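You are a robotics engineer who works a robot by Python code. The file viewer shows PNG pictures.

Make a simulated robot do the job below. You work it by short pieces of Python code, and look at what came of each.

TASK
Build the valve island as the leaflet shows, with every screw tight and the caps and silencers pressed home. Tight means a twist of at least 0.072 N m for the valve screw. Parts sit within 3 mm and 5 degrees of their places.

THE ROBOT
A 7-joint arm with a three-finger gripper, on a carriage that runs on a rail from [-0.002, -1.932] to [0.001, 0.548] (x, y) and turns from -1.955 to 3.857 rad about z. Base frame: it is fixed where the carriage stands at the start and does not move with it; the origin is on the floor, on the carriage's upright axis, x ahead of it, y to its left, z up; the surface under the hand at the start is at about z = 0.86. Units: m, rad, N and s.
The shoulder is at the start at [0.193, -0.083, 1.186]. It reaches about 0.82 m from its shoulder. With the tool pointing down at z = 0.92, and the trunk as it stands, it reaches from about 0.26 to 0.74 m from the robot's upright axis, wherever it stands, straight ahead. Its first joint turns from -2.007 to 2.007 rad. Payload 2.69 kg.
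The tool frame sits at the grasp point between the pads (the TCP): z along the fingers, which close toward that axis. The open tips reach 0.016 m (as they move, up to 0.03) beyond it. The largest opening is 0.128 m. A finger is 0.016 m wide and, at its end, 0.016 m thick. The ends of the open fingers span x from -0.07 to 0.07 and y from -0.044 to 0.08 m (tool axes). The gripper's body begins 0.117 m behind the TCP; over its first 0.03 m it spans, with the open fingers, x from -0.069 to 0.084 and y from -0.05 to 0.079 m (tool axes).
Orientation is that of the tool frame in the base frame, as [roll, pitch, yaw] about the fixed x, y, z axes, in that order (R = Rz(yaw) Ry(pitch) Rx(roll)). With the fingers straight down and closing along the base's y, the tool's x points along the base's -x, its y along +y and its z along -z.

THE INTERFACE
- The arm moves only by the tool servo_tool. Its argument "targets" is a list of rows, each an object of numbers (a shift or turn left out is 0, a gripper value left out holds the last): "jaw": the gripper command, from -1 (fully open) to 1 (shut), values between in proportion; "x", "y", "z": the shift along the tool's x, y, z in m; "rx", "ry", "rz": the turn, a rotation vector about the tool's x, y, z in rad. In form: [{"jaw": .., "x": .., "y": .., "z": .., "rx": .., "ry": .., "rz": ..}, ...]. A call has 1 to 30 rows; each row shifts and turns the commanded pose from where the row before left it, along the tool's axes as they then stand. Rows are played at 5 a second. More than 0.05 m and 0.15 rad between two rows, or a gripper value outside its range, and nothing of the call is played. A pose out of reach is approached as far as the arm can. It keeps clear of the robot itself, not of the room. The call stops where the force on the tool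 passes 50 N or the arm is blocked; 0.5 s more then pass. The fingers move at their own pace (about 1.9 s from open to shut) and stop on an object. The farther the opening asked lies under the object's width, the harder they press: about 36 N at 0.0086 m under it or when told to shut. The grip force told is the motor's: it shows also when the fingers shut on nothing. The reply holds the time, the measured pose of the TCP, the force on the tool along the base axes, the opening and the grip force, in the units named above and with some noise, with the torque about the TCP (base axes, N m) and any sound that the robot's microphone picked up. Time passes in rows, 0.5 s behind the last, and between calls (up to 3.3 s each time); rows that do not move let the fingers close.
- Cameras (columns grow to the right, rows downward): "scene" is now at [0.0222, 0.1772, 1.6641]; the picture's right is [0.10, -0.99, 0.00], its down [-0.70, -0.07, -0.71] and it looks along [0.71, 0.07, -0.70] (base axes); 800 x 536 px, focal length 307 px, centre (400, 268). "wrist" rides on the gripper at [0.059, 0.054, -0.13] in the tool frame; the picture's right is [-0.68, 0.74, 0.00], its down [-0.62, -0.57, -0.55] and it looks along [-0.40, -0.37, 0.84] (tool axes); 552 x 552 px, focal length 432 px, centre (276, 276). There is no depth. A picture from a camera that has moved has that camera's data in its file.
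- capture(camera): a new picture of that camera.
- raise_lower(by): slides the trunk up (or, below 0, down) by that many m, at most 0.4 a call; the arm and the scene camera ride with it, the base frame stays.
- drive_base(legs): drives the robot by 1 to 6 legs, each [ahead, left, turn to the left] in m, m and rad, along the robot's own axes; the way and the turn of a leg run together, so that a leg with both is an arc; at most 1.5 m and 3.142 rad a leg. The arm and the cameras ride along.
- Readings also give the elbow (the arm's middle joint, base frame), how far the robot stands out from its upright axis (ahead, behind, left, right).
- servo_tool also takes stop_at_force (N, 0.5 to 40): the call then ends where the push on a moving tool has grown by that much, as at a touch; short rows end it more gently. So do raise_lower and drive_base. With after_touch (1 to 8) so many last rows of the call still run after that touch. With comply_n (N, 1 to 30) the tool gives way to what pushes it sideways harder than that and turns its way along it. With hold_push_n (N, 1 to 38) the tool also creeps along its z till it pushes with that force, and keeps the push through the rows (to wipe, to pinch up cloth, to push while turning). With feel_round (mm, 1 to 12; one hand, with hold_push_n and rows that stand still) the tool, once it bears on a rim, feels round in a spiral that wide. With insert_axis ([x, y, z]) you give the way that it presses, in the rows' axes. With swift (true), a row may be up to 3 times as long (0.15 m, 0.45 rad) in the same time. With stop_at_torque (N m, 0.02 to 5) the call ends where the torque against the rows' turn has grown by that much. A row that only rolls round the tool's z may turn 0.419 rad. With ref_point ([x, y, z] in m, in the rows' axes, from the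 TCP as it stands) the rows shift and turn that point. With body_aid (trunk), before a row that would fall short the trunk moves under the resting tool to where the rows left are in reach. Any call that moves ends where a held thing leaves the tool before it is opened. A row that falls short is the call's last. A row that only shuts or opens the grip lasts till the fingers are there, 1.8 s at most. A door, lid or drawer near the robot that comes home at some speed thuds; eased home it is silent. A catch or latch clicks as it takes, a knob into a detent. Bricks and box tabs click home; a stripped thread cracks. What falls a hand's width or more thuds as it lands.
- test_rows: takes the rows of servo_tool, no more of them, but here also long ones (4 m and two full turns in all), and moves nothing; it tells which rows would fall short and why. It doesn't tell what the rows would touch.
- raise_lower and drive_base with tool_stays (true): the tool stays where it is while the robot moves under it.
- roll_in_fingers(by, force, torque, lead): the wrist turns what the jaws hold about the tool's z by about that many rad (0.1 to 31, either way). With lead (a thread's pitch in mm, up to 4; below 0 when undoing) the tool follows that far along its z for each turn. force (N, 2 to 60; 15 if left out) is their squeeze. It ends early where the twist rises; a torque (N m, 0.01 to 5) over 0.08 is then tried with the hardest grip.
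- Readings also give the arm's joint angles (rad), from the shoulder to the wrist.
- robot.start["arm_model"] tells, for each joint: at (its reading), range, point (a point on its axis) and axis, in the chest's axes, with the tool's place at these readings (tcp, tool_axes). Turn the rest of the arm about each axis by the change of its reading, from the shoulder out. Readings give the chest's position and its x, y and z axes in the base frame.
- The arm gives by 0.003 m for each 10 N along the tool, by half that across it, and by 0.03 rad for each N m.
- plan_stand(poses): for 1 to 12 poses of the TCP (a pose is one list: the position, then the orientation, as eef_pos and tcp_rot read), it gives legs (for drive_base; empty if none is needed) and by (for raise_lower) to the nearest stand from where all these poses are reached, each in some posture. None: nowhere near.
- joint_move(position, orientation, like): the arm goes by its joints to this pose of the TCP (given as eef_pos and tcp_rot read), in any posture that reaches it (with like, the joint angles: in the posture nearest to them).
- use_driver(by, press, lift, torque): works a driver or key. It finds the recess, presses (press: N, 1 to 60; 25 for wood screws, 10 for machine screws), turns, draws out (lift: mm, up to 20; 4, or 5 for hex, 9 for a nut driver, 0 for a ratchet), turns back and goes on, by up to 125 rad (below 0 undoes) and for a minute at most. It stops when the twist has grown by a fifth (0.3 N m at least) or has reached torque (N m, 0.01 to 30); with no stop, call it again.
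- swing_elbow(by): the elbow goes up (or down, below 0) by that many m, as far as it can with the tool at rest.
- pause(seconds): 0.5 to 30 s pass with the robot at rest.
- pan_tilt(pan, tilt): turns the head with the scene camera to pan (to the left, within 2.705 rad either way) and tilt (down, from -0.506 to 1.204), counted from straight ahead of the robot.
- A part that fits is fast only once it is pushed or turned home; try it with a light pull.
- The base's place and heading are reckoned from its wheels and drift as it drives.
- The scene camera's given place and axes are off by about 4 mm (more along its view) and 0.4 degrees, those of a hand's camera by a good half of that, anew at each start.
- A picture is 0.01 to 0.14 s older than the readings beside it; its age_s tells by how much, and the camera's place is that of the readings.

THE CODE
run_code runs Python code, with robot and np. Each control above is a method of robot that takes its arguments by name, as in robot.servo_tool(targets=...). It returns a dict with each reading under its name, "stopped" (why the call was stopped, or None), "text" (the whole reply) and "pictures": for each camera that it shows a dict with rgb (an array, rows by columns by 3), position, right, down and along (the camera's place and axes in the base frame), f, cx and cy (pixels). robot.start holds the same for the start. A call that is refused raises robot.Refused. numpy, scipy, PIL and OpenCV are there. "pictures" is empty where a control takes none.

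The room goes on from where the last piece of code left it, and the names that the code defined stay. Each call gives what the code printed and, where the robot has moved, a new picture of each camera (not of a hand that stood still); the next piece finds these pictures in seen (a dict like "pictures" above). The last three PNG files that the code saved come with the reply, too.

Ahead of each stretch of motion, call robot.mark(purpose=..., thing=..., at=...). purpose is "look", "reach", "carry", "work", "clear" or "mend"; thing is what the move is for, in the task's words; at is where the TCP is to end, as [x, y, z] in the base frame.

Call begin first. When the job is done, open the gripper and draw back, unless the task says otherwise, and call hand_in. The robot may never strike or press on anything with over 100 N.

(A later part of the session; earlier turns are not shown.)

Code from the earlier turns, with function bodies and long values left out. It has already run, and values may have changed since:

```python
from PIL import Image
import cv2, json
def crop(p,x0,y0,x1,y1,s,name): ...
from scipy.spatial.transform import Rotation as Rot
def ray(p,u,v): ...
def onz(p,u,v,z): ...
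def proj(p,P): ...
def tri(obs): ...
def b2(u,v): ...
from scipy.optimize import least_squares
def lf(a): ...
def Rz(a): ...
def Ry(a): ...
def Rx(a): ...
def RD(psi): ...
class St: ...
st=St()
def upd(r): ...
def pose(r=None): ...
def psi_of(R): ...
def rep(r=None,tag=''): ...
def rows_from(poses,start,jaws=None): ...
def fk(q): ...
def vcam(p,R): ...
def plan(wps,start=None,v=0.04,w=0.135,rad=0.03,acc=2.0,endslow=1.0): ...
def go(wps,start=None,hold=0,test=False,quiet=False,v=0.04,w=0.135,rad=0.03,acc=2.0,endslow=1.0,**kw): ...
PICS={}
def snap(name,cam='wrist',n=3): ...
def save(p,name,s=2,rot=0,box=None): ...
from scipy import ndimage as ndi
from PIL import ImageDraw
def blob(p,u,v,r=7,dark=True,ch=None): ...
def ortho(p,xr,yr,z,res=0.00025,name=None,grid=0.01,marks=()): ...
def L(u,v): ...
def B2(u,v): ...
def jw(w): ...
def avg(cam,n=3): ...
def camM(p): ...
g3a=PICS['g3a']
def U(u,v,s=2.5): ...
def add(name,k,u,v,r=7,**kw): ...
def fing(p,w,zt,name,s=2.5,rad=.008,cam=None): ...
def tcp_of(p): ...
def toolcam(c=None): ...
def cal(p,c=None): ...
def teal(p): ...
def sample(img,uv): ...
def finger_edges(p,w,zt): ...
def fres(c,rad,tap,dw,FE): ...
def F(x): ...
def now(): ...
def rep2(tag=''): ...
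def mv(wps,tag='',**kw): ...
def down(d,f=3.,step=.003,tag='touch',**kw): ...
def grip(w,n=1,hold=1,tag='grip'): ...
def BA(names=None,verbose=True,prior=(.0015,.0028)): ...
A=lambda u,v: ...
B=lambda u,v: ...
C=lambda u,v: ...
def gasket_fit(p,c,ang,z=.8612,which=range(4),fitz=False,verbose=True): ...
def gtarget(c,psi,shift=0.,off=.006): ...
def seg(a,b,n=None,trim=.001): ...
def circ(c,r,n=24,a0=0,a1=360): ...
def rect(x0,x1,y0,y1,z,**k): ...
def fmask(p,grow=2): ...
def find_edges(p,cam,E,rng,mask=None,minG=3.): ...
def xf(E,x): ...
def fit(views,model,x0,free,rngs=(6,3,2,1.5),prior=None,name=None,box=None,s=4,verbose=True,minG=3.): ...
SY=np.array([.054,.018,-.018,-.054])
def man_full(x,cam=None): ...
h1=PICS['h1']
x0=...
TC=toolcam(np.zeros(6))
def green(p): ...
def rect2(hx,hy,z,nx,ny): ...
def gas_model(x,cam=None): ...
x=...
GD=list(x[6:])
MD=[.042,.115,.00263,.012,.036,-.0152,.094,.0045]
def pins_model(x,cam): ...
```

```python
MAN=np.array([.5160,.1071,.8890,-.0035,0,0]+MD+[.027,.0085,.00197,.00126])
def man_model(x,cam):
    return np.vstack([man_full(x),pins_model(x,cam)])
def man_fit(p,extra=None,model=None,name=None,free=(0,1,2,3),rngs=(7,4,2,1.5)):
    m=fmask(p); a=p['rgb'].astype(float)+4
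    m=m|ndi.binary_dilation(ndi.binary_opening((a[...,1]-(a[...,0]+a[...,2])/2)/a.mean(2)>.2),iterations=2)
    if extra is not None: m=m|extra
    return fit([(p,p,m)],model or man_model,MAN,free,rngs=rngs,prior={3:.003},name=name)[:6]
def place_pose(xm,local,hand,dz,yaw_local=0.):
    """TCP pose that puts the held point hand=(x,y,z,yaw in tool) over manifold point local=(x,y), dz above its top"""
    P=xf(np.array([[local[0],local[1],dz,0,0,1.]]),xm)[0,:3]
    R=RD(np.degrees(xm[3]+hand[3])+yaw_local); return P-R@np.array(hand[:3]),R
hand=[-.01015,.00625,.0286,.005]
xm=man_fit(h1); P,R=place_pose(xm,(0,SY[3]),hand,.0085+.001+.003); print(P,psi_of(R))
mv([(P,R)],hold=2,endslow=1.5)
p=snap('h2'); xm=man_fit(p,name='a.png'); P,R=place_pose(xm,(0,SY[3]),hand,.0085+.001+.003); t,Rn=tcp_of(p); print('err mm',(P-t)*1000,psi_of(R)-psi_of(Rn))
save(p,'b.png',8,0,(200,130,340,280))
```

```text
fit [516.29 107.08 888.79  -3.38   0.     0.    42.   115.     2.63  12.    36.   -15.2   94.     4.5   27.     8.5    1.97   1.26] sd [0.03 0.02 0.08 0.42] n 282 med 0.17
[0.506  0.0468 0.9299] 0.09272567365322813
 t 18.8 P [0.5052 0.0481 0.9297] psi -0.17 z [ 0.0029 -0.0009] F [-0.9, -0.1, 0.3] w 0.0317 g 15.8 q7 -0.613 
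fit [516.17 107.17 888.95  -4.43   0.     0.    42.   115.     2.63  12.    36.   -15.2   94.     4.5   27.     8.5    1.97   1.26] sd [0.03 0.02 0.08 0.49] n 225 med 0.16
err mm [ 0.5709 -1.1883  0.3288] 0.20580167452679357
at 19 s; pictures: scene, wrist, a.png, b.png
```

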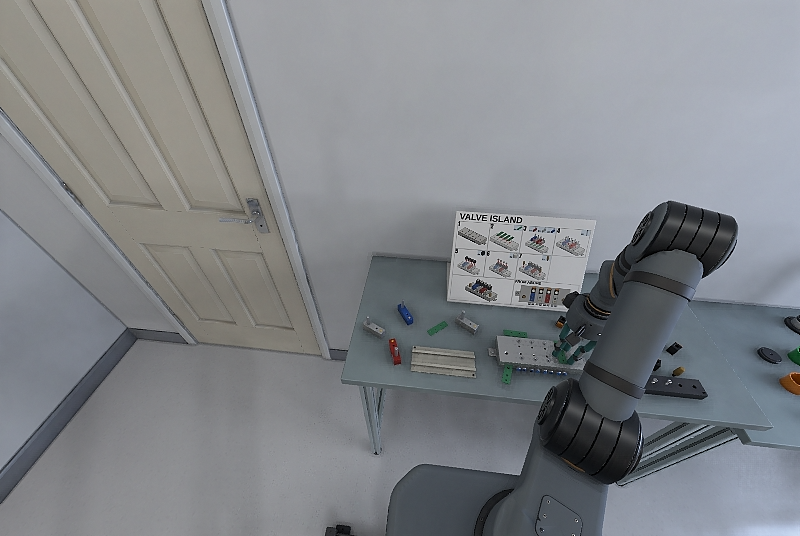

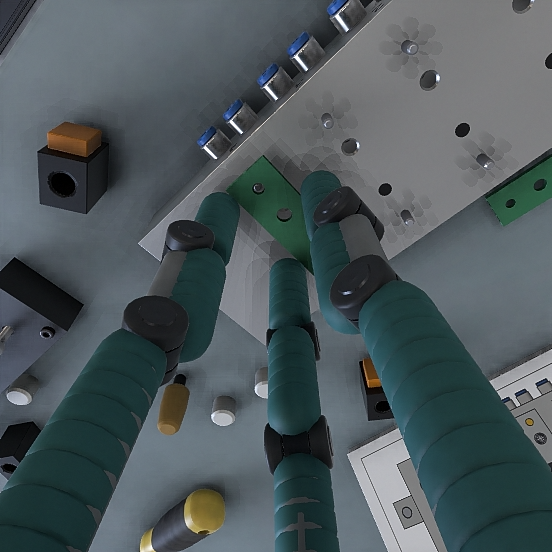

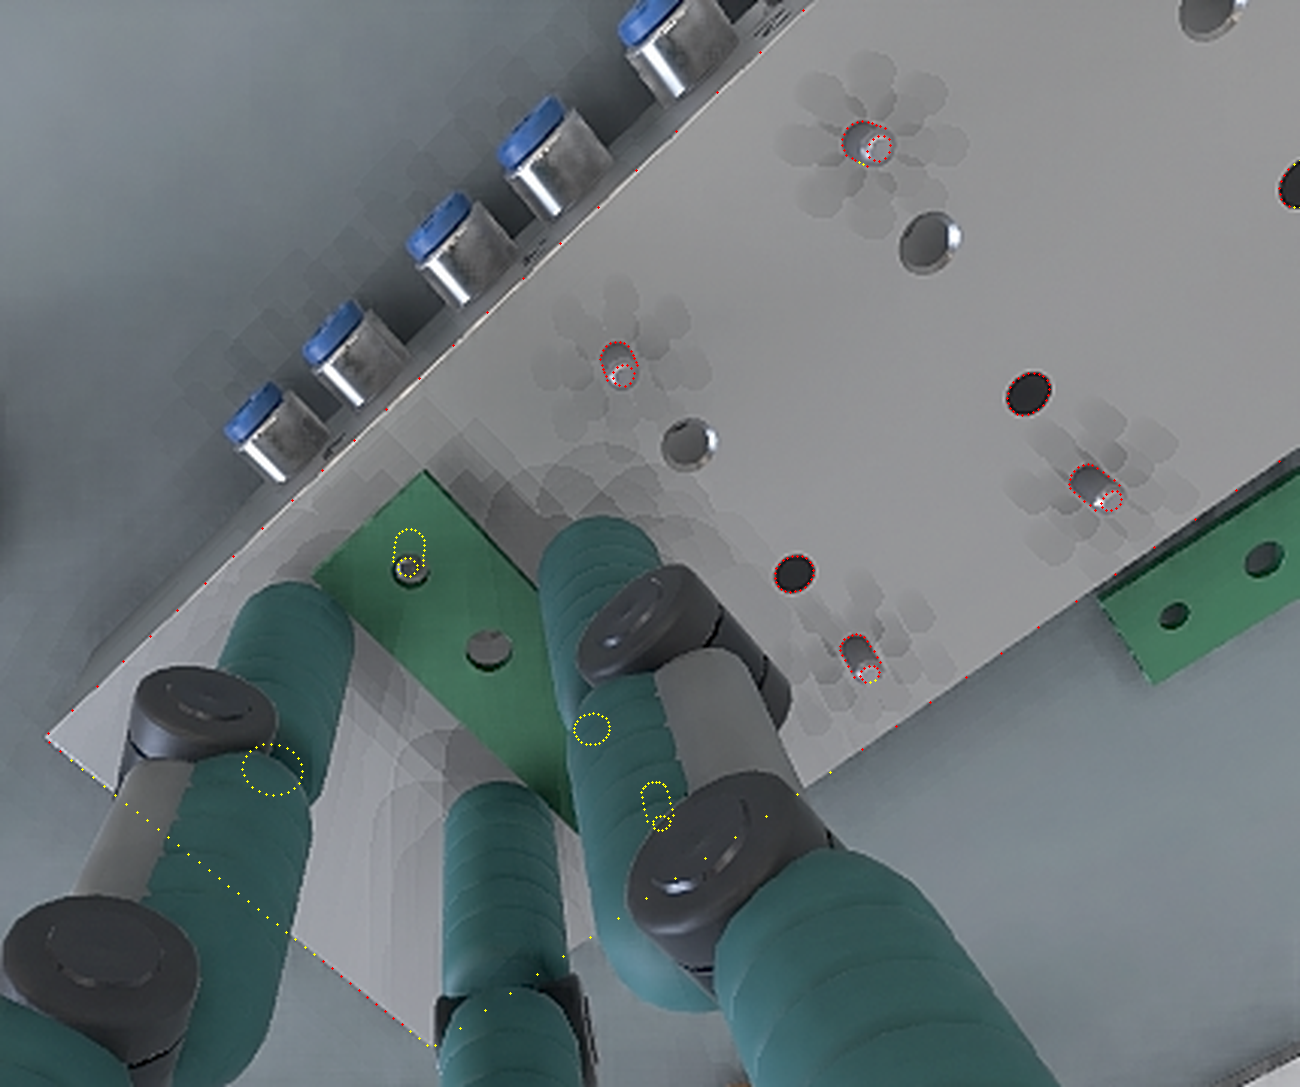

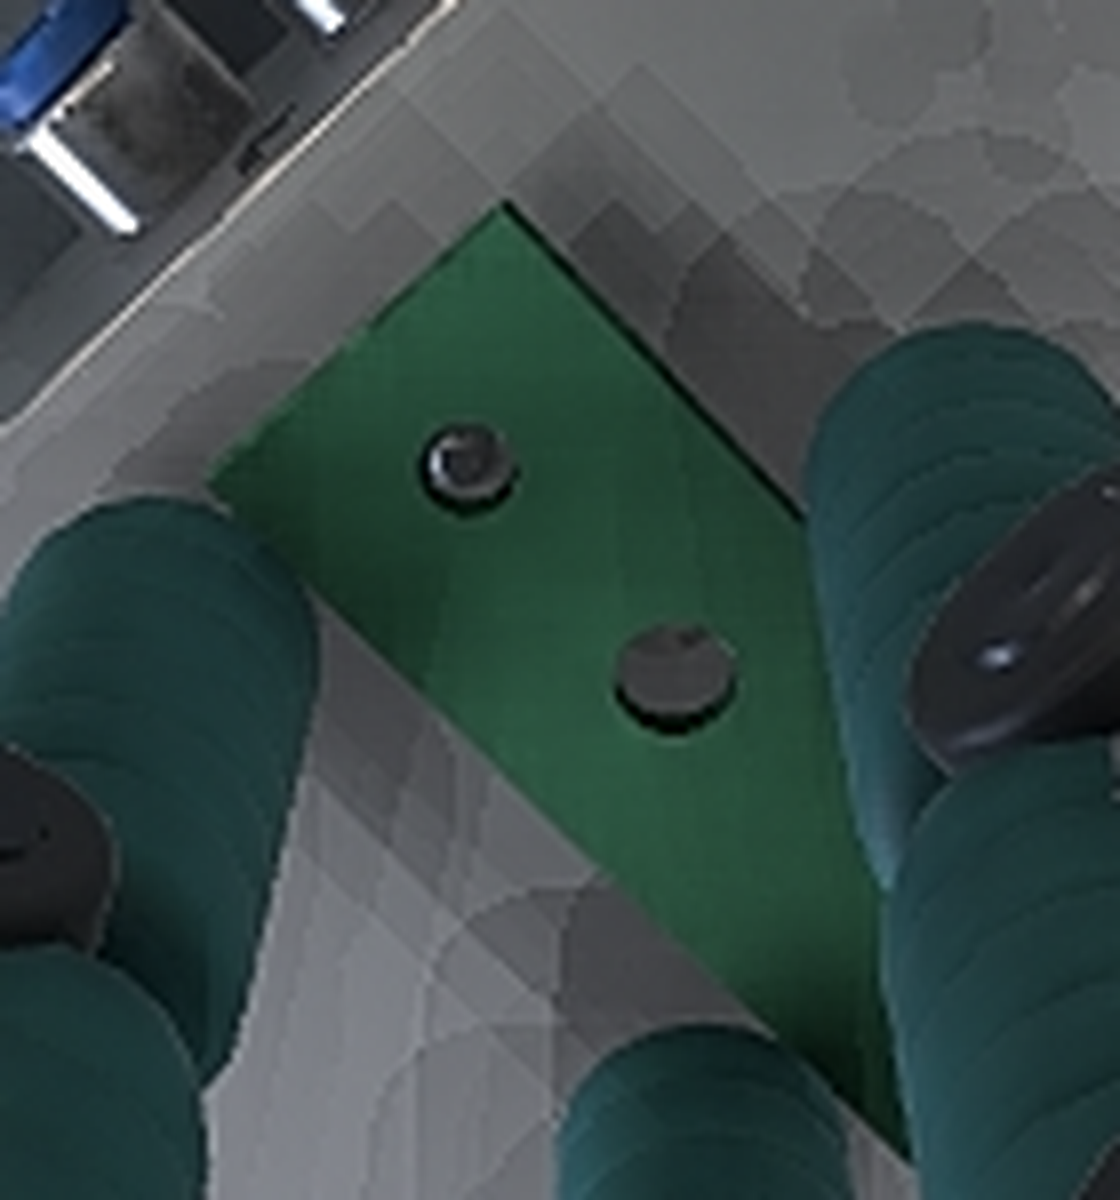

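```python
def align(hand,local,dz,name='al',extra=None,model=None,yaw_local=0.,img=None):
    p=snap(name); xm=man_fit(p,extra(p) if extra else None,model,name=img); P,R=place_pose(xm,local,hand,dz,yaw_local); t,Rn=tcp_of(p)
    print('err mm',(P-t)*1000,'dpsi %.2f'%(psi_of(R)-psi_of(Rn))); return P,R,xm
P,R=place_pose(xm,(0,SY[3]),hand,.0085+.001+.0008)
mv([(P,R)],hold=1)
P,R,xm=align(hand,(0,SY[3]),.0085+.001+.0008,'h3')
t,_=now()
if np.linalg.norm((P-t)[:2])<.0007:
    P,R=place_pose(xm,(0,SY[3]),hand,-.0005)
    mv([(P,R)],v=.003,acc=.5,stop_at_force=4.)
p=snap('h4'); save(p,'b.png',8,0,(200,130,340,280))
```

```text
t 19.4 P [0.5065 0.047  0.9306] psi -0.12 z [-0.0056 -0.002 ] F [-0.2, -1.3, -0.9] w 0.0317 g 15.7 q7 -0.606 
fit [515.64 107.49 890.57  -2.66   0.     0.    42.   115.     2.63  12.    36.   -15.2   94.     4.5   27.     8.5    1.97   1.26] sd [0.03 0.02 0.08 0.48] n 219 med 0.15
err mm [-1.1864  0.2081 -1.1071] dpsi 0.26
at 19 s; pictures: scene, wrist, b.png
```

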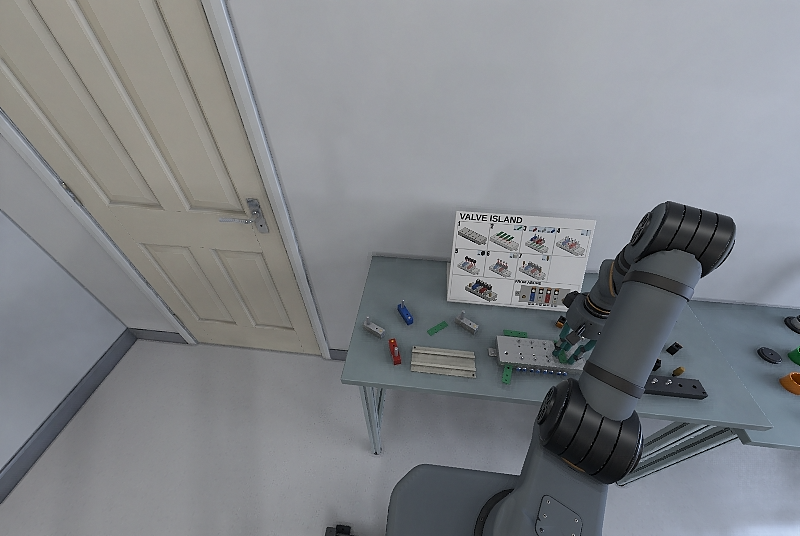

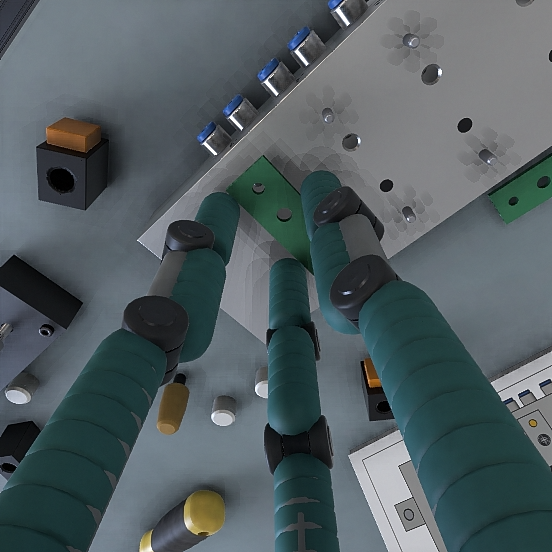

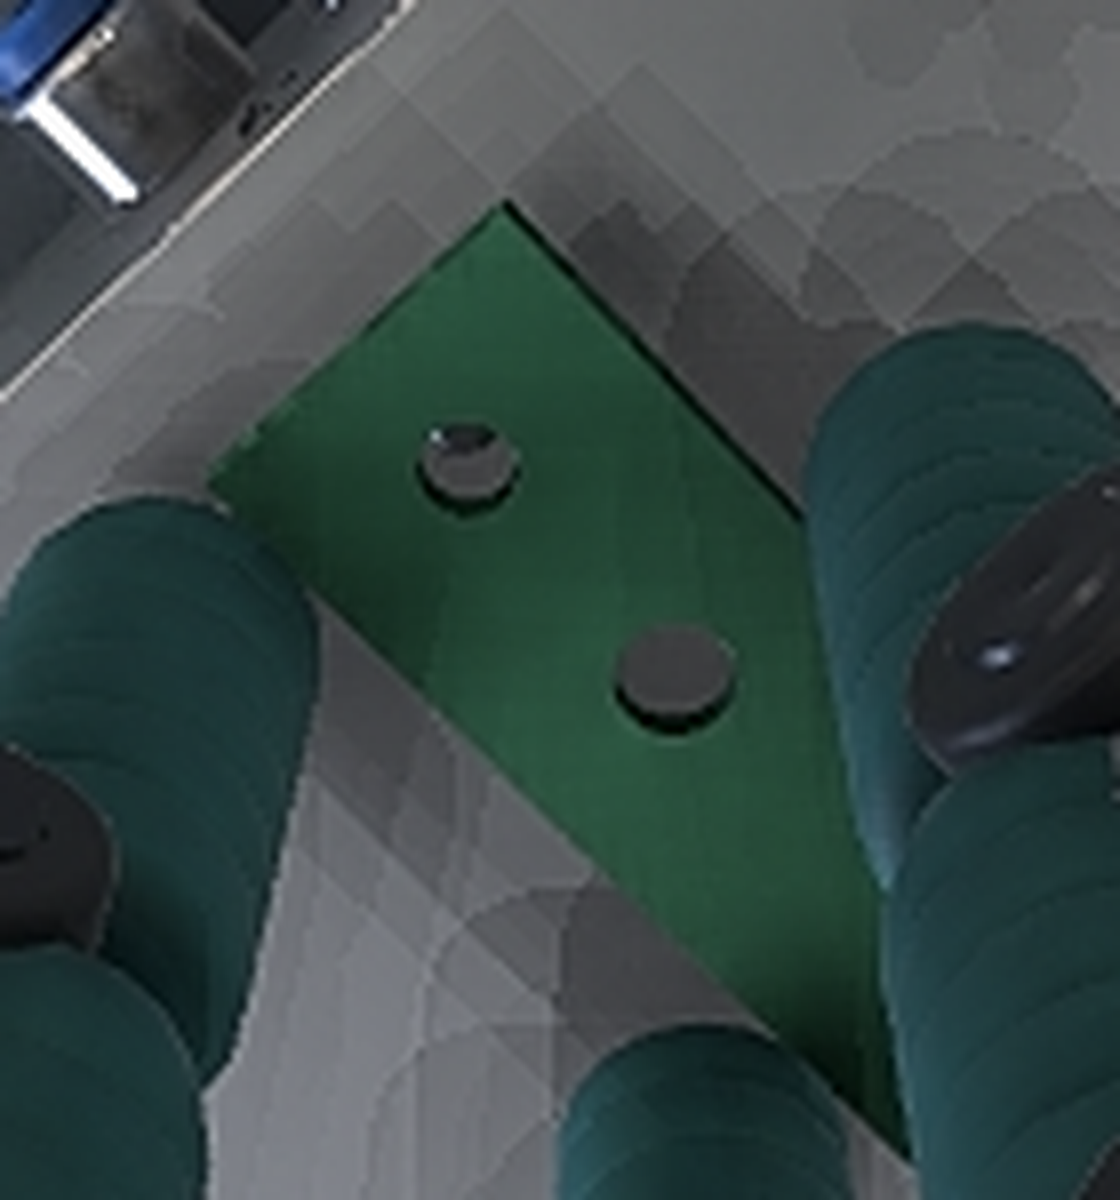

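```python
for l in st.log[-4:]:
    q=l['joint angles']; P,R,_=fk(q); C=np.array(l['chest axes']).T; 
    print(l['clock'],l['eef_pos'],l['tcp_rot'],q,l['chest position'],l['chest axes'],l['robot x, y, heading'],'fk',C@P+l['chest position'],(C@R)[:,2])
for k in['h2','h3','h4']: 
    p=PICS[k]; print(k,p['age_s'],tcp_of(p)[0],tcp_of(p)[1][:,2]); man_fit(p); man_fit(p,free=(0,1,2,3,4,5))
p=snap('h5'); print(tcp_of(p)[0],tcp_of(p)[1][:,2]); man_fit(p)
p=dict(seen['wrist'],w=.0317); print(tcp_of(p)[0],tcp_of(p)[1][:,2]); man_fit(p)
```

```text
14.6 [0.6104, 0.0338, 0.8903] [-3.142, 0.0, -2.091] [0.545, -0.164, 1.038, 1.377, -0.222, 0.845, -1.648] [-0.0007, 0.279, 1.2056] [[1.0, 0.0031, 0.0], [-0.0031, 1.0, 0.0], [0.0, 0.0, 1.0]] [-0.0002, 0.2772, 0.006] fk [0.6087 0.0334 0.8903] [ 0.0002 -0.0006 -1.    ]
17.7 [0.506, 0.0498, 0.9542] [3.14, 0.002, -3.134] [0.478, 0.0, 0.625, 1.993, -0.154, 0.604, -0.637] [-0.0008, 0.279, 1.2056] [[1.0, 0.0031, 0.0001], [-0.0031, 1.0, 0.0], [-0.0001, 0.0, 1.0]] [-0.0002, 0.2773, 0.006] fk [0.505  0.0501 0.9536] [ 0.0024 -0.0008 -1.    ]
18.8 [0.5045, 0.0479, 0.9296] [-3.142, 0.001, 3.139] [0.476, 0.007, 0.689, 2.004, -0.129, 0.517, -0.613] [-0.0007, 0.279, 1.2056] [[1.0, 0.0031, -0.0001], [-0.0031, 1.0, 0.0], [0.0001, 0.0, 1.0]] [-0.0002, 0.2773, 0.006] fk [0.5035 0.0496 0.93  ] [ 0.0022  0.0001 -1.    ]
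19.4 [0.5056, 0.0466, 0.9293] [-3.139, -0.006, 3.139] [0.475, 0.007, 0.7, 1.984, -0.145, 0.538, -0.606] [-0.0004, 0.2789, 1.2056] [[1.0, 0.0031, -0.0003], [-0.0031, 1.0, 0.0001], [0.0003, -0.0001, 1.0]] [-0.0002, 0.2772, 0.006] fk [0.5046 0.0482 0.9288] [-0.0082  0.0002 -1.    ]
h2 0.112 [0.5052 0.0481 0.9297] [ 0.0029 -0.0009 -1.    ]
fit [516.17 107.17 888.95  -4.43   0.     0.    42.   115.     2.63  12.    36.   -15.2   94.     4.5   27.     8.5    1.97   1.26] sd [0.03 0.02 0.08 0.49] n 225 med 0.16
fit [516.17 107.17 888.93  -4.32   0.33  -1.21  42.   115.     2.63  12.    36.   -15.2   94.     4.5   27.     8.5    1.97   1.26] sd [0.05 0.02 0.12 0.54 1.27 2.33] n 225 med 0.16
h3 0.114 [0.5065 0.047  0.9306] [-0.0056 -0.002  -1.    ]
fit [515.64 107.49 890.57  -2.66   0.     0.    42.   115.     2.63  12.    36.   -15.2   94.     4.5   27.     8.5    1.97   1.26] sd [0.03 0.02 0.08 0.48] n 219 med 0.15
fit [515.61 107.48 890.68  -2.44   1.52   0.95  42.   115.     2.63  12.    36.   -15.2   94.     4.5   27.     8.5    1.97   1.26] sd [0.04 0.02 0.13 0.54 1.39 2.37] n 218 med 0.14
h4 0.114 [0.5065 0.047  0.9306] [-0.0056 -0.002  -1.    ]
fit [515.64 107.49 890.57  -2.64   0.     0.    42.   115.     2.63  12.    36.   -15.2   94.     4.5   27.     8.5    1.97   1.26] sd [0.03 0.02 0.07 0.48] n 218 med 0.14
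fit [515.61 107.48 890.67  -2.43   1.46   0.98  42.   115.     2.63  12.    36.   -15.2   94.     4.5   27.     8.5    1.97   1.26] sd [0.04 0.02 0.13 0.54 1.39 2.36] n 217 med 0.14
[0.5065 0.047  0.9306] [-0.0056 -0.002  -1.    ]
fit [515.64 107.49 890.57  -2.63   0.     0.    42.   115.     2.63  12.    36.   -15.2   94.     4.5   27.     8.5    1.97   1.26] sd [0.03 0.02 0.07 0.48] n 218 med 0.14
[0.5065 0.047  0.9306] [-0.0056 -0.002  -1.    ]
fit [515.64 107.49 890.58  -2.62   0.     0.    42.   115.     2.63  12.    36.   -15.2   94.     4.5   27.     8.5    1.97   1.26] sd [0.03 0.02 0.08 0.48] n 218 med 0.15
at 19 s; pictures: none, as the robot has not moved
```

```python
def herr(p,xm,local,hand,dz,yaw_local=0.):
    t,R=tcp_of(p); Pt=xf(np.array([[local[0],local[1],dz,0,0,1.]]),xm)[0,:3]; e=Pt-(t+R@np.array(hand[:3]))
    dpsi=(np.degrees(xm[3]+hand[3])+yaw_local-psi_of(R)+180)%360-180
    print('err mm',e*1000,'dpsi %.2f'%dpsi,'tilt',R[:2,2]); return e,dpsi
def step(d,dpsi=0.,n=None,hold=1,tag='step',v=.004,jaw=None,pivot=None,**kw):
    """relative move (base axes), eased, orientation left alone but for dpsi"""
    R=now()[1]; d=np.array(d,float)
    if pivot is not None: h=R@np.array(pivot[:3]); d=d+h-Rz(dpsi)@h
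    n=n or max(int(np.ceil(np.linalg.norm(d)/v)),1); vv=R.T@d/n
    rows=[dict(x=float(vv[0]),y=float(vv[1]),z=float(vv[2]),rz=float(-np.radians(dpsi)/n)) for i in range(n)]+[dict(x=0.)]*hold
    if jaw is not None: rows[0]['jaw']=jaw; st.jaw=jaw
    r=upd(robot.servo_tool(targets=rows,**kw)); rep2(tag); return r
e,dp=herr(PICS['h5'],man_fit(PICS['h5']),(0,SY[3]),hand,.0085+.001+.0005)
step(e,0,n=2,hold=2)
p=snap('h6'); xm=man_fit(p); e,dp=herr(p,xm,(0,SY[3]),hand,.0085+.001+.0005); print(st.r['joint angles'])
save(p,'b.png',8,0,(200,130,340,280))
```

```text
fit [515.64 107.49 890.57  -2.63   0.     0.    42.   115.     2.63  12.    36.   -15.2   94.     4.5   27.     8.5    1.97   1.26] sd [0.03 0.02 0.07 0.48] n 218 med 0.14
err mm [-1.052   0.3117 -1.3377] dpsi 0.26 tilt [-0.0056 -0.002 ]
step t 20.3 P [0.5051 0.0478 0.9278] psi -0.08 z [-0.0029 -0.0004] F [2.3, 0.5, -0.8] w 0.0317 g 16.4 q7 -0.604 
fit [515.86 107.9  889.51  -2.75   0.     0.    42.   115.     2.63  12.    36.   -15.2   94.     4.5   27.     8.5    1.97   1.26] sd [0.04 0.02 0.11 0.51] n 218 med 0.19
err mm [ 0.486  -0.0921  0.392 ] dpsi 0.21 tilt [-0.0029 -0.0004]
[0.475, 0.009, 0.698, 1.997, -0.14, 0.52, -0.604]
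at 20 s; pictures: scene, wrist, b.png
```

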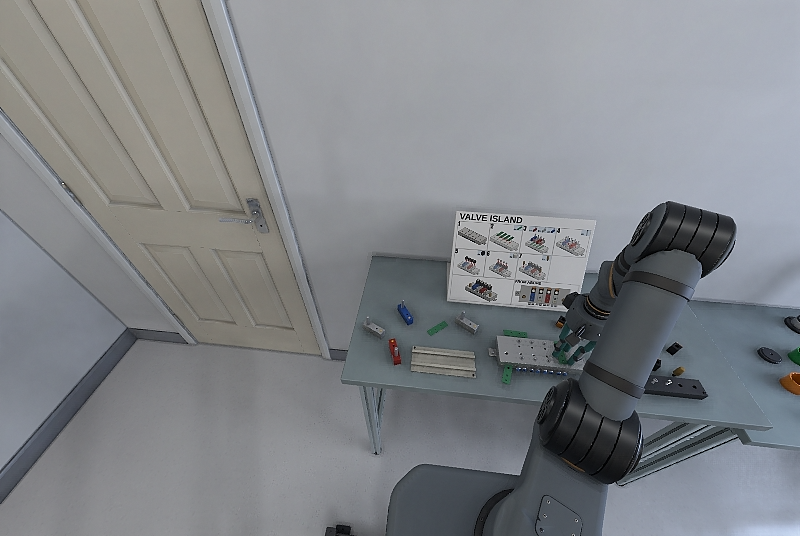

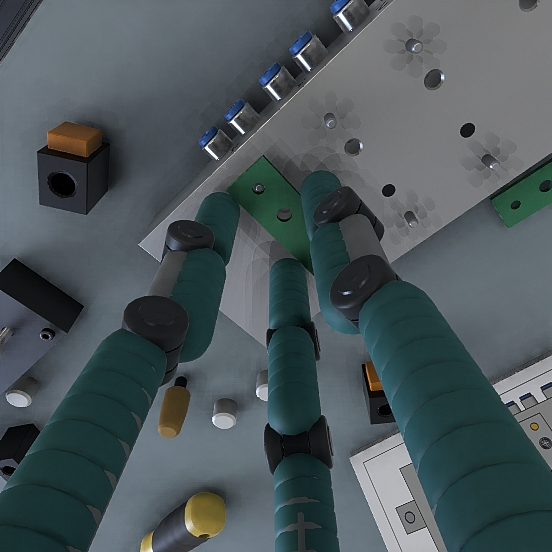

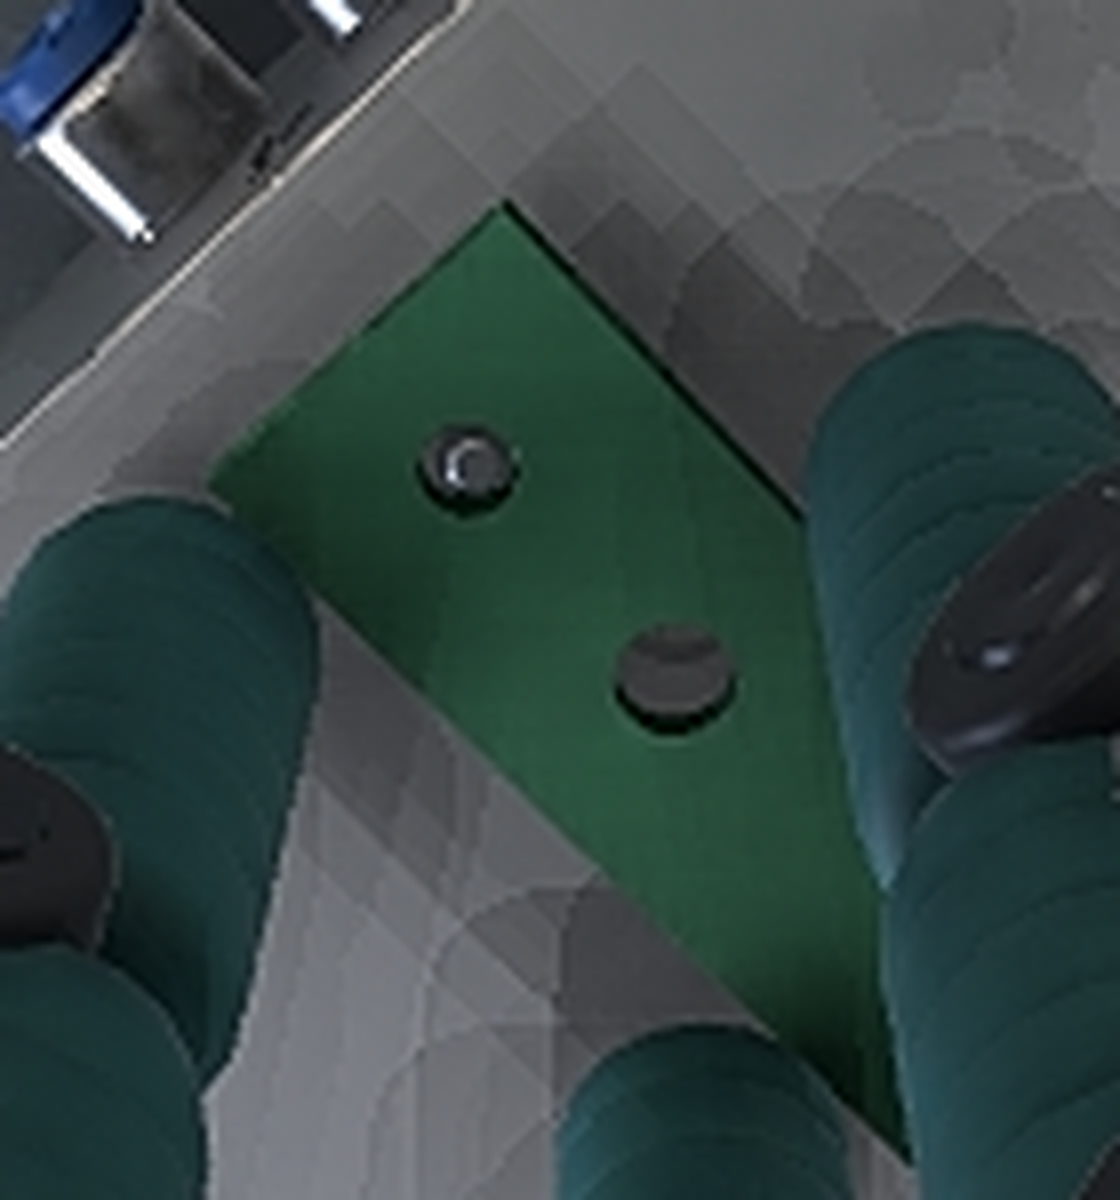

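```python
print(st.r.get('mean force'))
step([.0005,0,-.0095],0.1,n=4,hold=0,stop_at_force=6.)
p=snap('h7'); xm=man_fit(p); e,dp=herr(p,xm,(0,SY[3]),hand,.001)
save(p,'b.png',8,0,(200,130,340,280))
```

```text
[1.59, -0.03, -0.1]
step t 21.4 P [0.5041 0.0453 0.9201] psi 0.46 z [-0.0018 -0.001 ] F [-0.5, 0.7, 2.6] w 0.0317 g 15.8 q7 -0.613 
fit [514.59 105.59 889.66  -2.65   0.     0.    42.   115.     2.63  12.    36.   -15.2   94.     4.5   27.     8.5    1.97   1.26] sd [0.04 0.02 0.09 0.48] n 214 med 0.19
err mm [ 0.3158 -0.054  -0.8585] dpsi -0.32 tilt [-0.0018 -0.001 ]
at 21 s; pictures: scene, wrist, b.png
```

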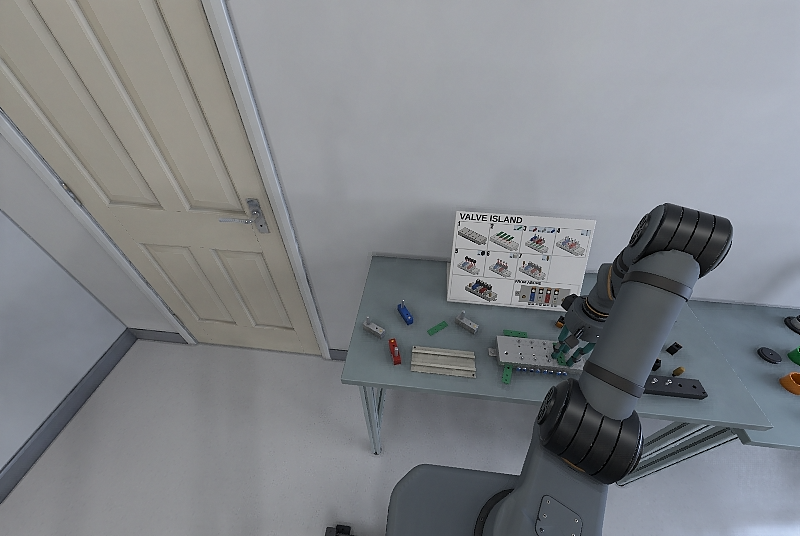

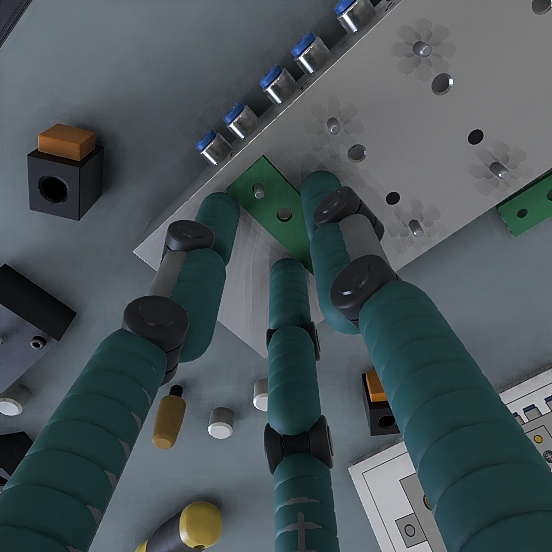

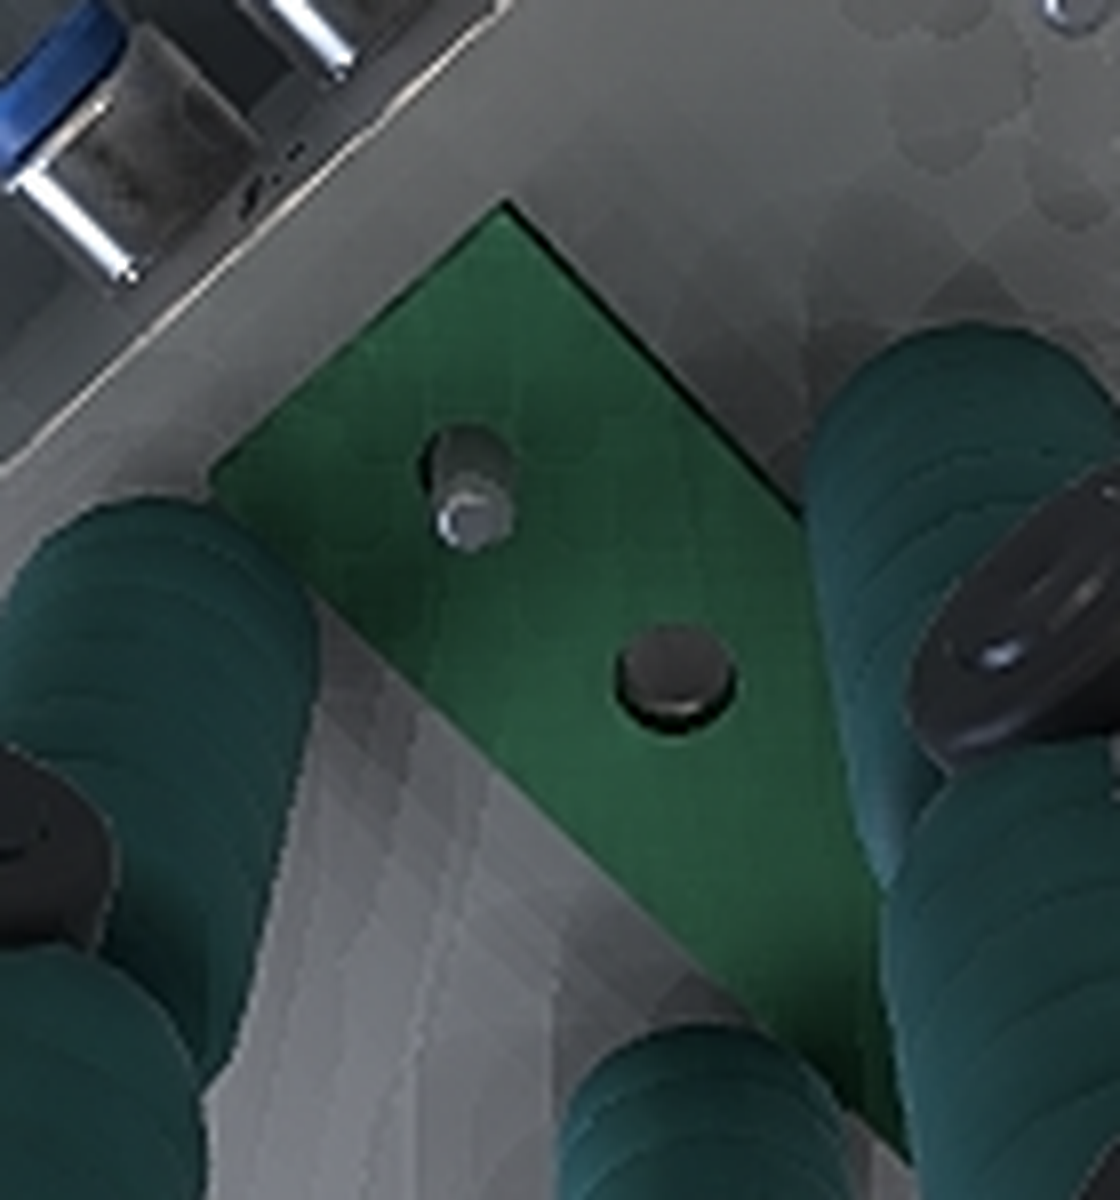

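```python
def fp(a,r,h,z):
    a=np.radians(a); return np.array([r*np.cos(a)-h*np.sin(a),r*np.sin(a)+h*np.cos(a),z])
for nm,A_,C_,w in [('k1',(870,473),(425,560),.0445),('k2',(950,644),(318,763),.0445),('k1',(828,508),(468,577),.0317),('k2',(889,700),(382,783),.0317),('k1 open',(1255,228),None,.128)]:
    if C_ is None: continue
    s=least_squares(lambda x:np.concatenate([proj(TC,fp(90,x[0],-x[1],x[2]))-np.array(A_)/2.5,proj(TC,fp(330,x[0],x[1],x[2]))-np.array(C_)/2.5]),[.035,.009,-.01],x_scale=.001)
    print(nm,w,'r-r0 %.4f h %.4f z %.4f'%(s.x[0]-w/2-.008,s.x[1],s.x[2]),s.fun)
    if w==.0445:
        globals()[nm]=s.x
I=Image.fromarray(g3a['rgb']).resize((1380,1380),Image.LANCZOS); D=ImageDraw.Draw(I); t=np.linspace(0,2*np.pi,40)
for x,rad in[(k1,.0085),(k2,.0105)]:
    for a in(90,210,330):
        for sg in(-1,1): D.line([tuple(proj(TC,fp(a,x[0]+rad*np.cos(u),sg*(x[1]-.002),x[2]+rad*np.sin(u)))*2.5) for u in t],fill=(255,0,0))
I.crop((200,350,1150,1250)).save('a.png')
```

```text
k1 0.0445 r-r0 0.0069 h 0.0093 z -0.0099 [-0.1992 -0.962   0.2095  1.0118]
k2 0.0445 r-r0 0.0083 h 0.0093 z -0.0512 [ 0.0484  0.26   -0.052  -0.2794]
k1 0.0317 r-r0 0.0076 h 0.0106 z -0.0134 [-0.1718 -0.8419  0.179   0.8771]
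k2 0.0317 r-r0 0.0083 h 0.0101 z -0.0535 [-0.3117 -1.7155  0.3302  1.8173]
at 21 s; pictures: a.png
```

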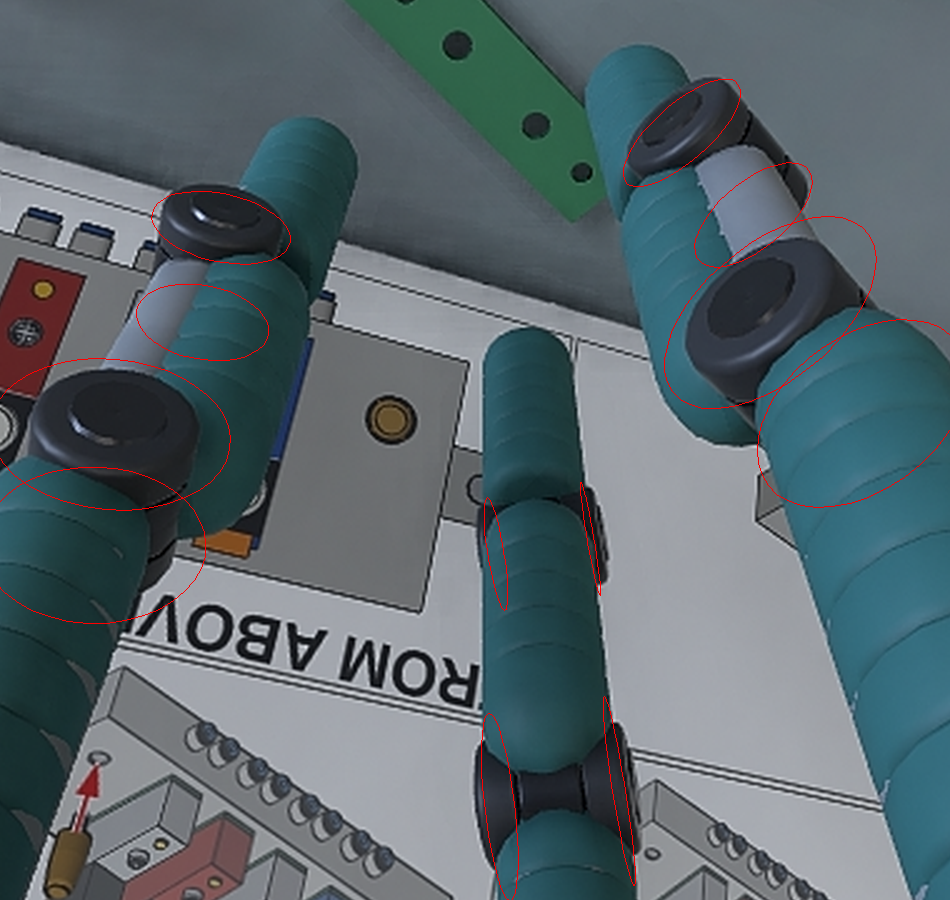

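```python
def meas():
    """fused TCP reading"""
    pc,Rc=now(); pr,Rr=pose(); return (pc+pr)/2,Rot.from_matrix(np.array([Rc,Rr])).mean().as_matrix()
st.C=meas(); st.C=(st.C[0]+[.0005,.0007,-.0008],Rot.from_rotvec([-.001,.003,0]).as_matrix()@RD(0.2))
def play(rows,tag='',blend=.3,**kw):
    p,R=st.C; p0_=p.copy(); out=None
    while rows:
        ch=rows[:30]; rows=rows[30:]
        for r_ in ch:
            p=p+R@np.array([r_.get('x',0),r_.get('y',0),r_.get('z',0)]); R=R@Rot.from_rotvec([r_.get('rx',0),r_.get('ry',0),r_.get('rz',0)]).as_matrix()
            if 'jaw' in r_: st.jaw=r_['jaw']
        out=upd(robot.servo_tool(targets=ch,**kw))
        if out['stopped']: break
    pm,Rm=meas(); F=np.array(out.get('mean force',out['wrist_force']))
    if out['stopped'] or 'hold_push_n' in kw or 'comply_n' in kw:
        d=p-p0_; L=np.linalg.norm(d)
        if L>1e-5 and 'comply_n' not in kw and 'hold_push_n' not in kw and L<.05: d/=L; p=p+d*((pm-p)@d)
        else: p=pm
        if Rot.from_matrix(Rm@R.T).magnitude()>.02: R=Rm
    elif np.linalg.norm(F)<2:
        p=p+blend*(pm-p); R=Rot.from_rotvec(.15*Rot.from_matrix(Rm@R.T).as_rotvec()).as_matrix()@R
    st.C=(p,R)
    s=out['stopped']
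    print(tag,'t',out['clock'],'P',pm,'psi %.2f'%psi_of(Rm),'z',Rm[:2,2] if Rm[2,2]<-.99 else Rm[:,2],'dC',np.round((pm-p)*1000,1),'F',F,'w',out['gripper_width'],'g',out['grasp_force'],'q7',out['joint angles'][6],'STOP: '+s[:150] if s else '',[f'{k}: {v}' for k,v in out.items() if 'sound' in k or 'heard' in k or 'micro' in k] or '')
    return out
def mv(wps,tag='',hold=0,pre=(),v=0.04,w=0.135,rad=0.03,acc=2.0,endslow=1.0,test=False,**kw):
    j0=st.jaw
    for r_ in pre:
        if 'jaw' in r_: st.jaw=r_['jaw']
    poses,jaws=plan(wps,st.C,v,w,rad,acc,endslow); st.jaw=j0
    usej=any(len(a)>2 and a[2] is not None for a in wps)
    rows=list(pre)+rows_from(poses,st.C,jaws if usej else None)+[dict(x=0.) for i in range(hold)]
    if test: print(len(rows),robot.test_rows(targets=rows[:30])['text']); return
    return play(rows,tag,**kw)
def step(d,dpsi=0.,n=None,hold=1,tag='step',v=.004,pivot=None,**kw):
    R=st.C[1]; d=np.array(d,float)
    if pivot is not None: h=R@np.array(pivot[:3]); d=d+h-Rz(dpsi)@h
    n=n or max(int(np.ceil(np.linalg.norm(d)/v)),1)
    poses=[(st.C[0]+d*(i+1)/n,Rz(dpsi*(i+1)/n)@R) for i in range(n)]
    return play(rows_from(poses,st.C)+[dict(x=0.) for i in range(hold)],tag,**kw)
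def down(d,f=3.,v=.002,tag='touch',**kw): return step([0,0,-d],v=v,hold=0,tag=tag,stop_at_force=f,**kw)
def grip(w,hold=1,tag='grip'): return play([dict(jaw=jw(w))]+[dict(x=0.) for i in range(hold)],tag)
def up(z): return np.array([st.C[0][0],st.C[0][1],z])
robot.mark(purpose='clear',thing='gasket',at=list(up(.945)))
t=gtarget((.5897,.1556),87.7,0,.007)
mv([(up(.94),st.C[1])],pre=[dict(jaw=jw(.040))],acc=1.5,endslow=.3)
robot.mark(purpose='reach',thing='gasket',at=[t[0],t[1],.891])
mv([([t[0],t[1],.955],RD(87.7)),([t[0],t[1],.935],RD(87.7))],acc=1.5)
p=snap('g2a'); c2,a2=gasket_fit(p,(.5897,.1556),87.7,z=.862,which=(0,1)); xm=man_fit(p); save(p,'a.png',2.5)
```

```text
t 22.8 P [0.5057 0.0474 0.9397] psi 0.42 z [-0.0006 -0.0003] dC [ 0.6  0.1 -0.2] F [-0.9  0.2 -0.1] w 0.0396 g 0.2 q7 -0.63  
 t 26.0 P [0.5964 0.1556 0.9348] psi 87.63 z [-0.0024 -0.0012] dC [-0.2  0.2 -0.1] F [-0.9  0.7 -0.4] w 0.0396 g 0.1 q7 -1.857  
gasket [0.5886 0.1544] ang 88.00 [] holes [(0, np.float64(4.7)), (1, np.float64(6.0))] res [ 0.  0. -0. -0.]
fit [514.73 106.11 889.35   0.11   0.     0.    42.   115.     2.63  12.    36.   -15.2   94.     4.5   27.     8.5    1.97   1.26] sd [0.03 0.05 0.1  0.68] n 207 med 0.26
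at 26 s; pictures: scene, wrist, a.png
```

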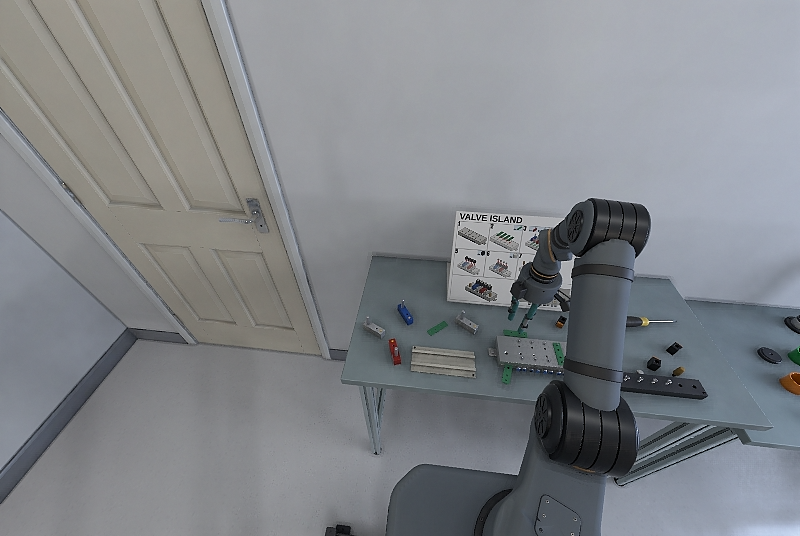

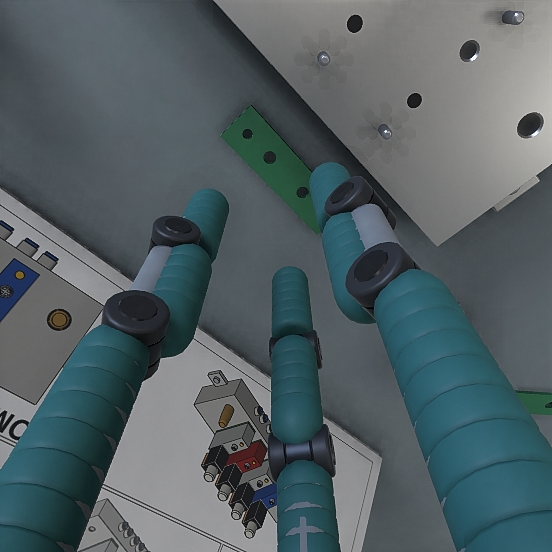

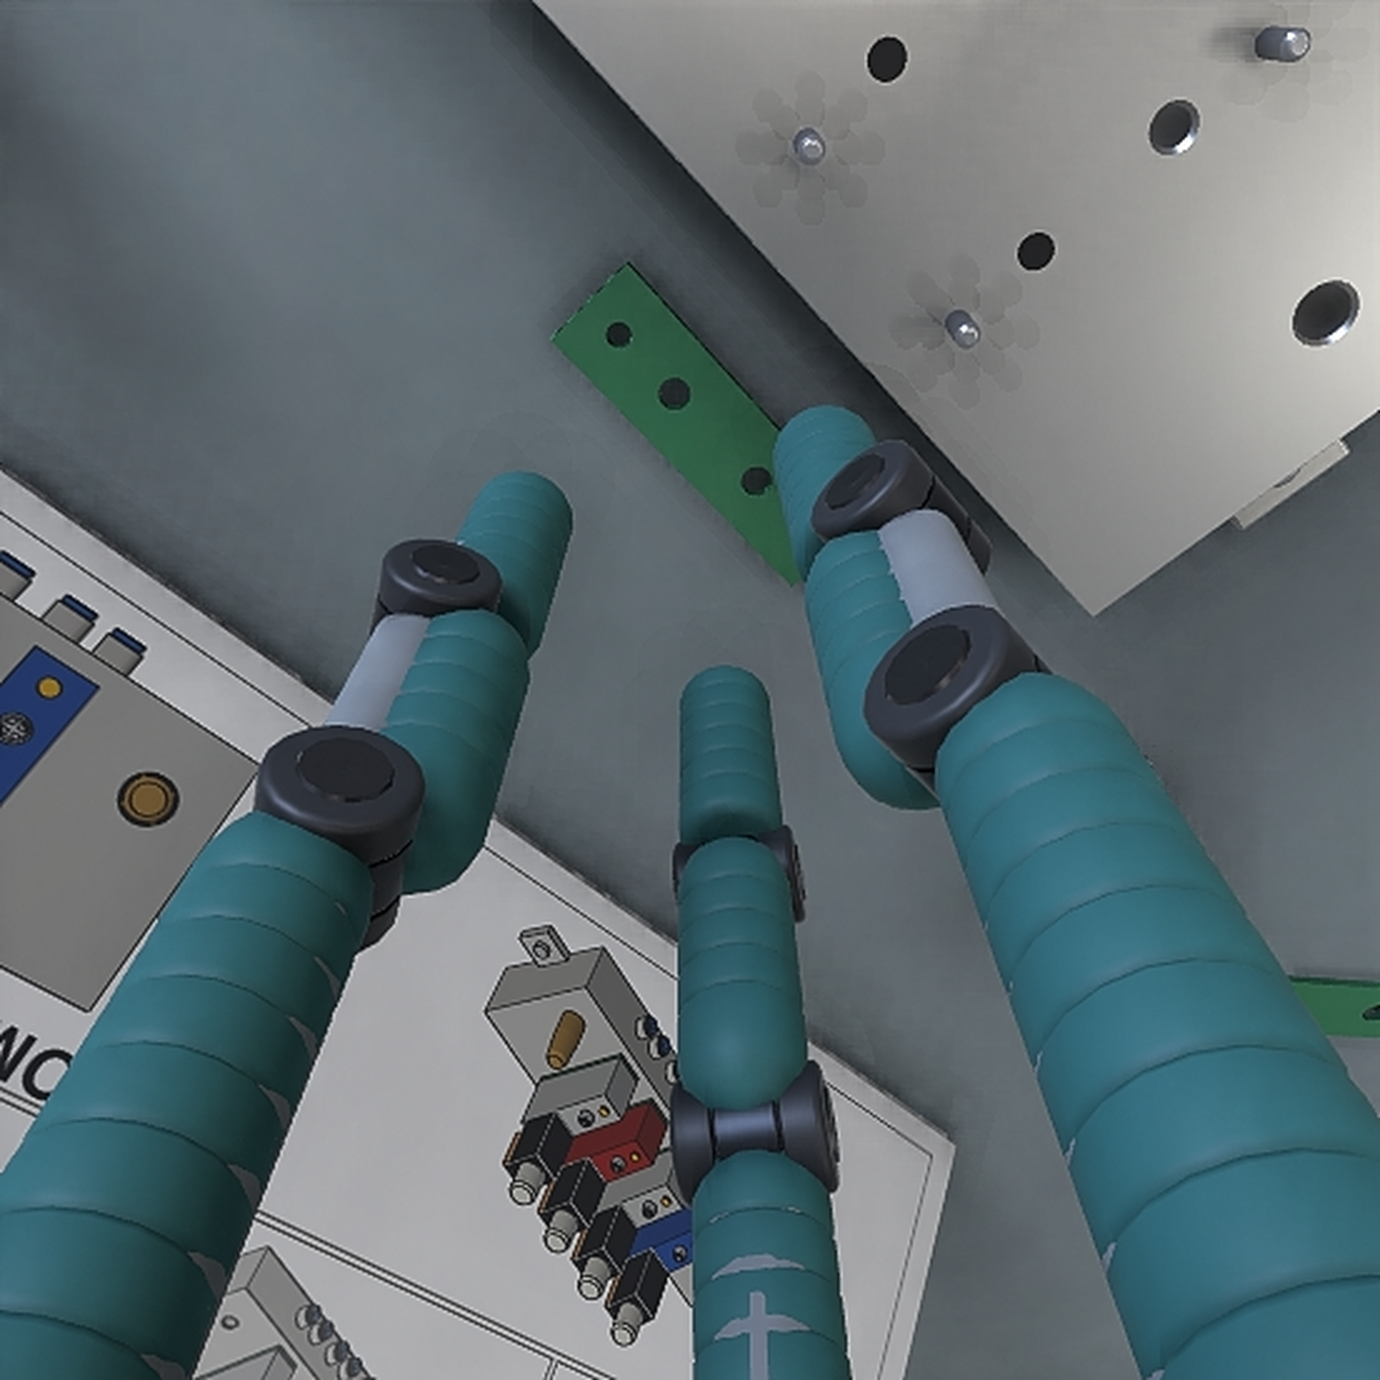

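```python
def rel(p,target):
    """target given in the frame of picture p -> commanded frame"""
    return st.C[0]+(np.array(target)-tcp_of(p)[0])
t=gtarget(c2,87.8,0,.0072); t[2]=.896; T=rel(p,t); print(T)
r=mv([(T,RD(87.8))],v=.02,stop_at_force=6.)
p=snap('g2b'); cc,aa=gasket_fit(p,c2,87.8,z=tcp_of(p)[0][2]-.034,which=(0,1,2))
if not r['stopped'] and np.linalg.norm(cc-c2)<.003:
    down(.009,3.)
    grip(.027)
p=snap('g2c'); save(p,'a.png',5,0,(150,120,400,360))
def gas_hand(p,x=0.,name=None):
    xg=fit([(green(p),TC,fmask(p))],gas_model,[x,.0062,.0286,.005,0,0]+GD,[0,1,3],rngs=(8,4,2,1.5),prior={3:.006},name=name); return list(xg[:4])
hand=gas_hand(p)
```

```text
[0.596  0.1547 0.896 ]
 t 27.9 P [0.5964 0.1534 0.894 ] psi 87.61 z [-0.0029 -0.0012] dC [ 0.3 -0.9 -1.4] F [ 0.1  0.2 -0.2] w 0.0396 g 0.1 q7 -1.831  
gasket [0.5898 0.155 ] ang 87.77 [] holes [(0, np.float64(4.5)), (1, np.float64(5.8)), (2, np.float64(5.3))] res [ 0.1  0.1 -0.1 -0.1 -0.   0. ]
touch t 29.5 P [0.5956 0.1546 0.8908] psi 87.59 z [-0.0023 -0.002 ] dC [-0.5  0.3  0. ] F [1.  0.3 0.3] w 0.0396 g 0.2 q7 -1.826 STOP: stopped in row 5: the force on the tool changed by as much as was asked; the commanded pose now lies on the row's line, as far along as the tool got 
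grip t 30.5 P [0.5956 0.1546 0.8907] psi 87.59 z [-0.0024 -0.0021] dC [-0.3  0.2 -0. ] F [-0.05  0.16  0.11] w 0.0318 g 16.0 q7 -1.824  
fit [-0.45  6.2  28.6   8.42  0.    0.   35.31 10.13  1.92  2.6  12.02] sd [0.04 0.07 3.41] n 93 med 0.34
at 31 s; pictures: scene, wrist, a.png
```

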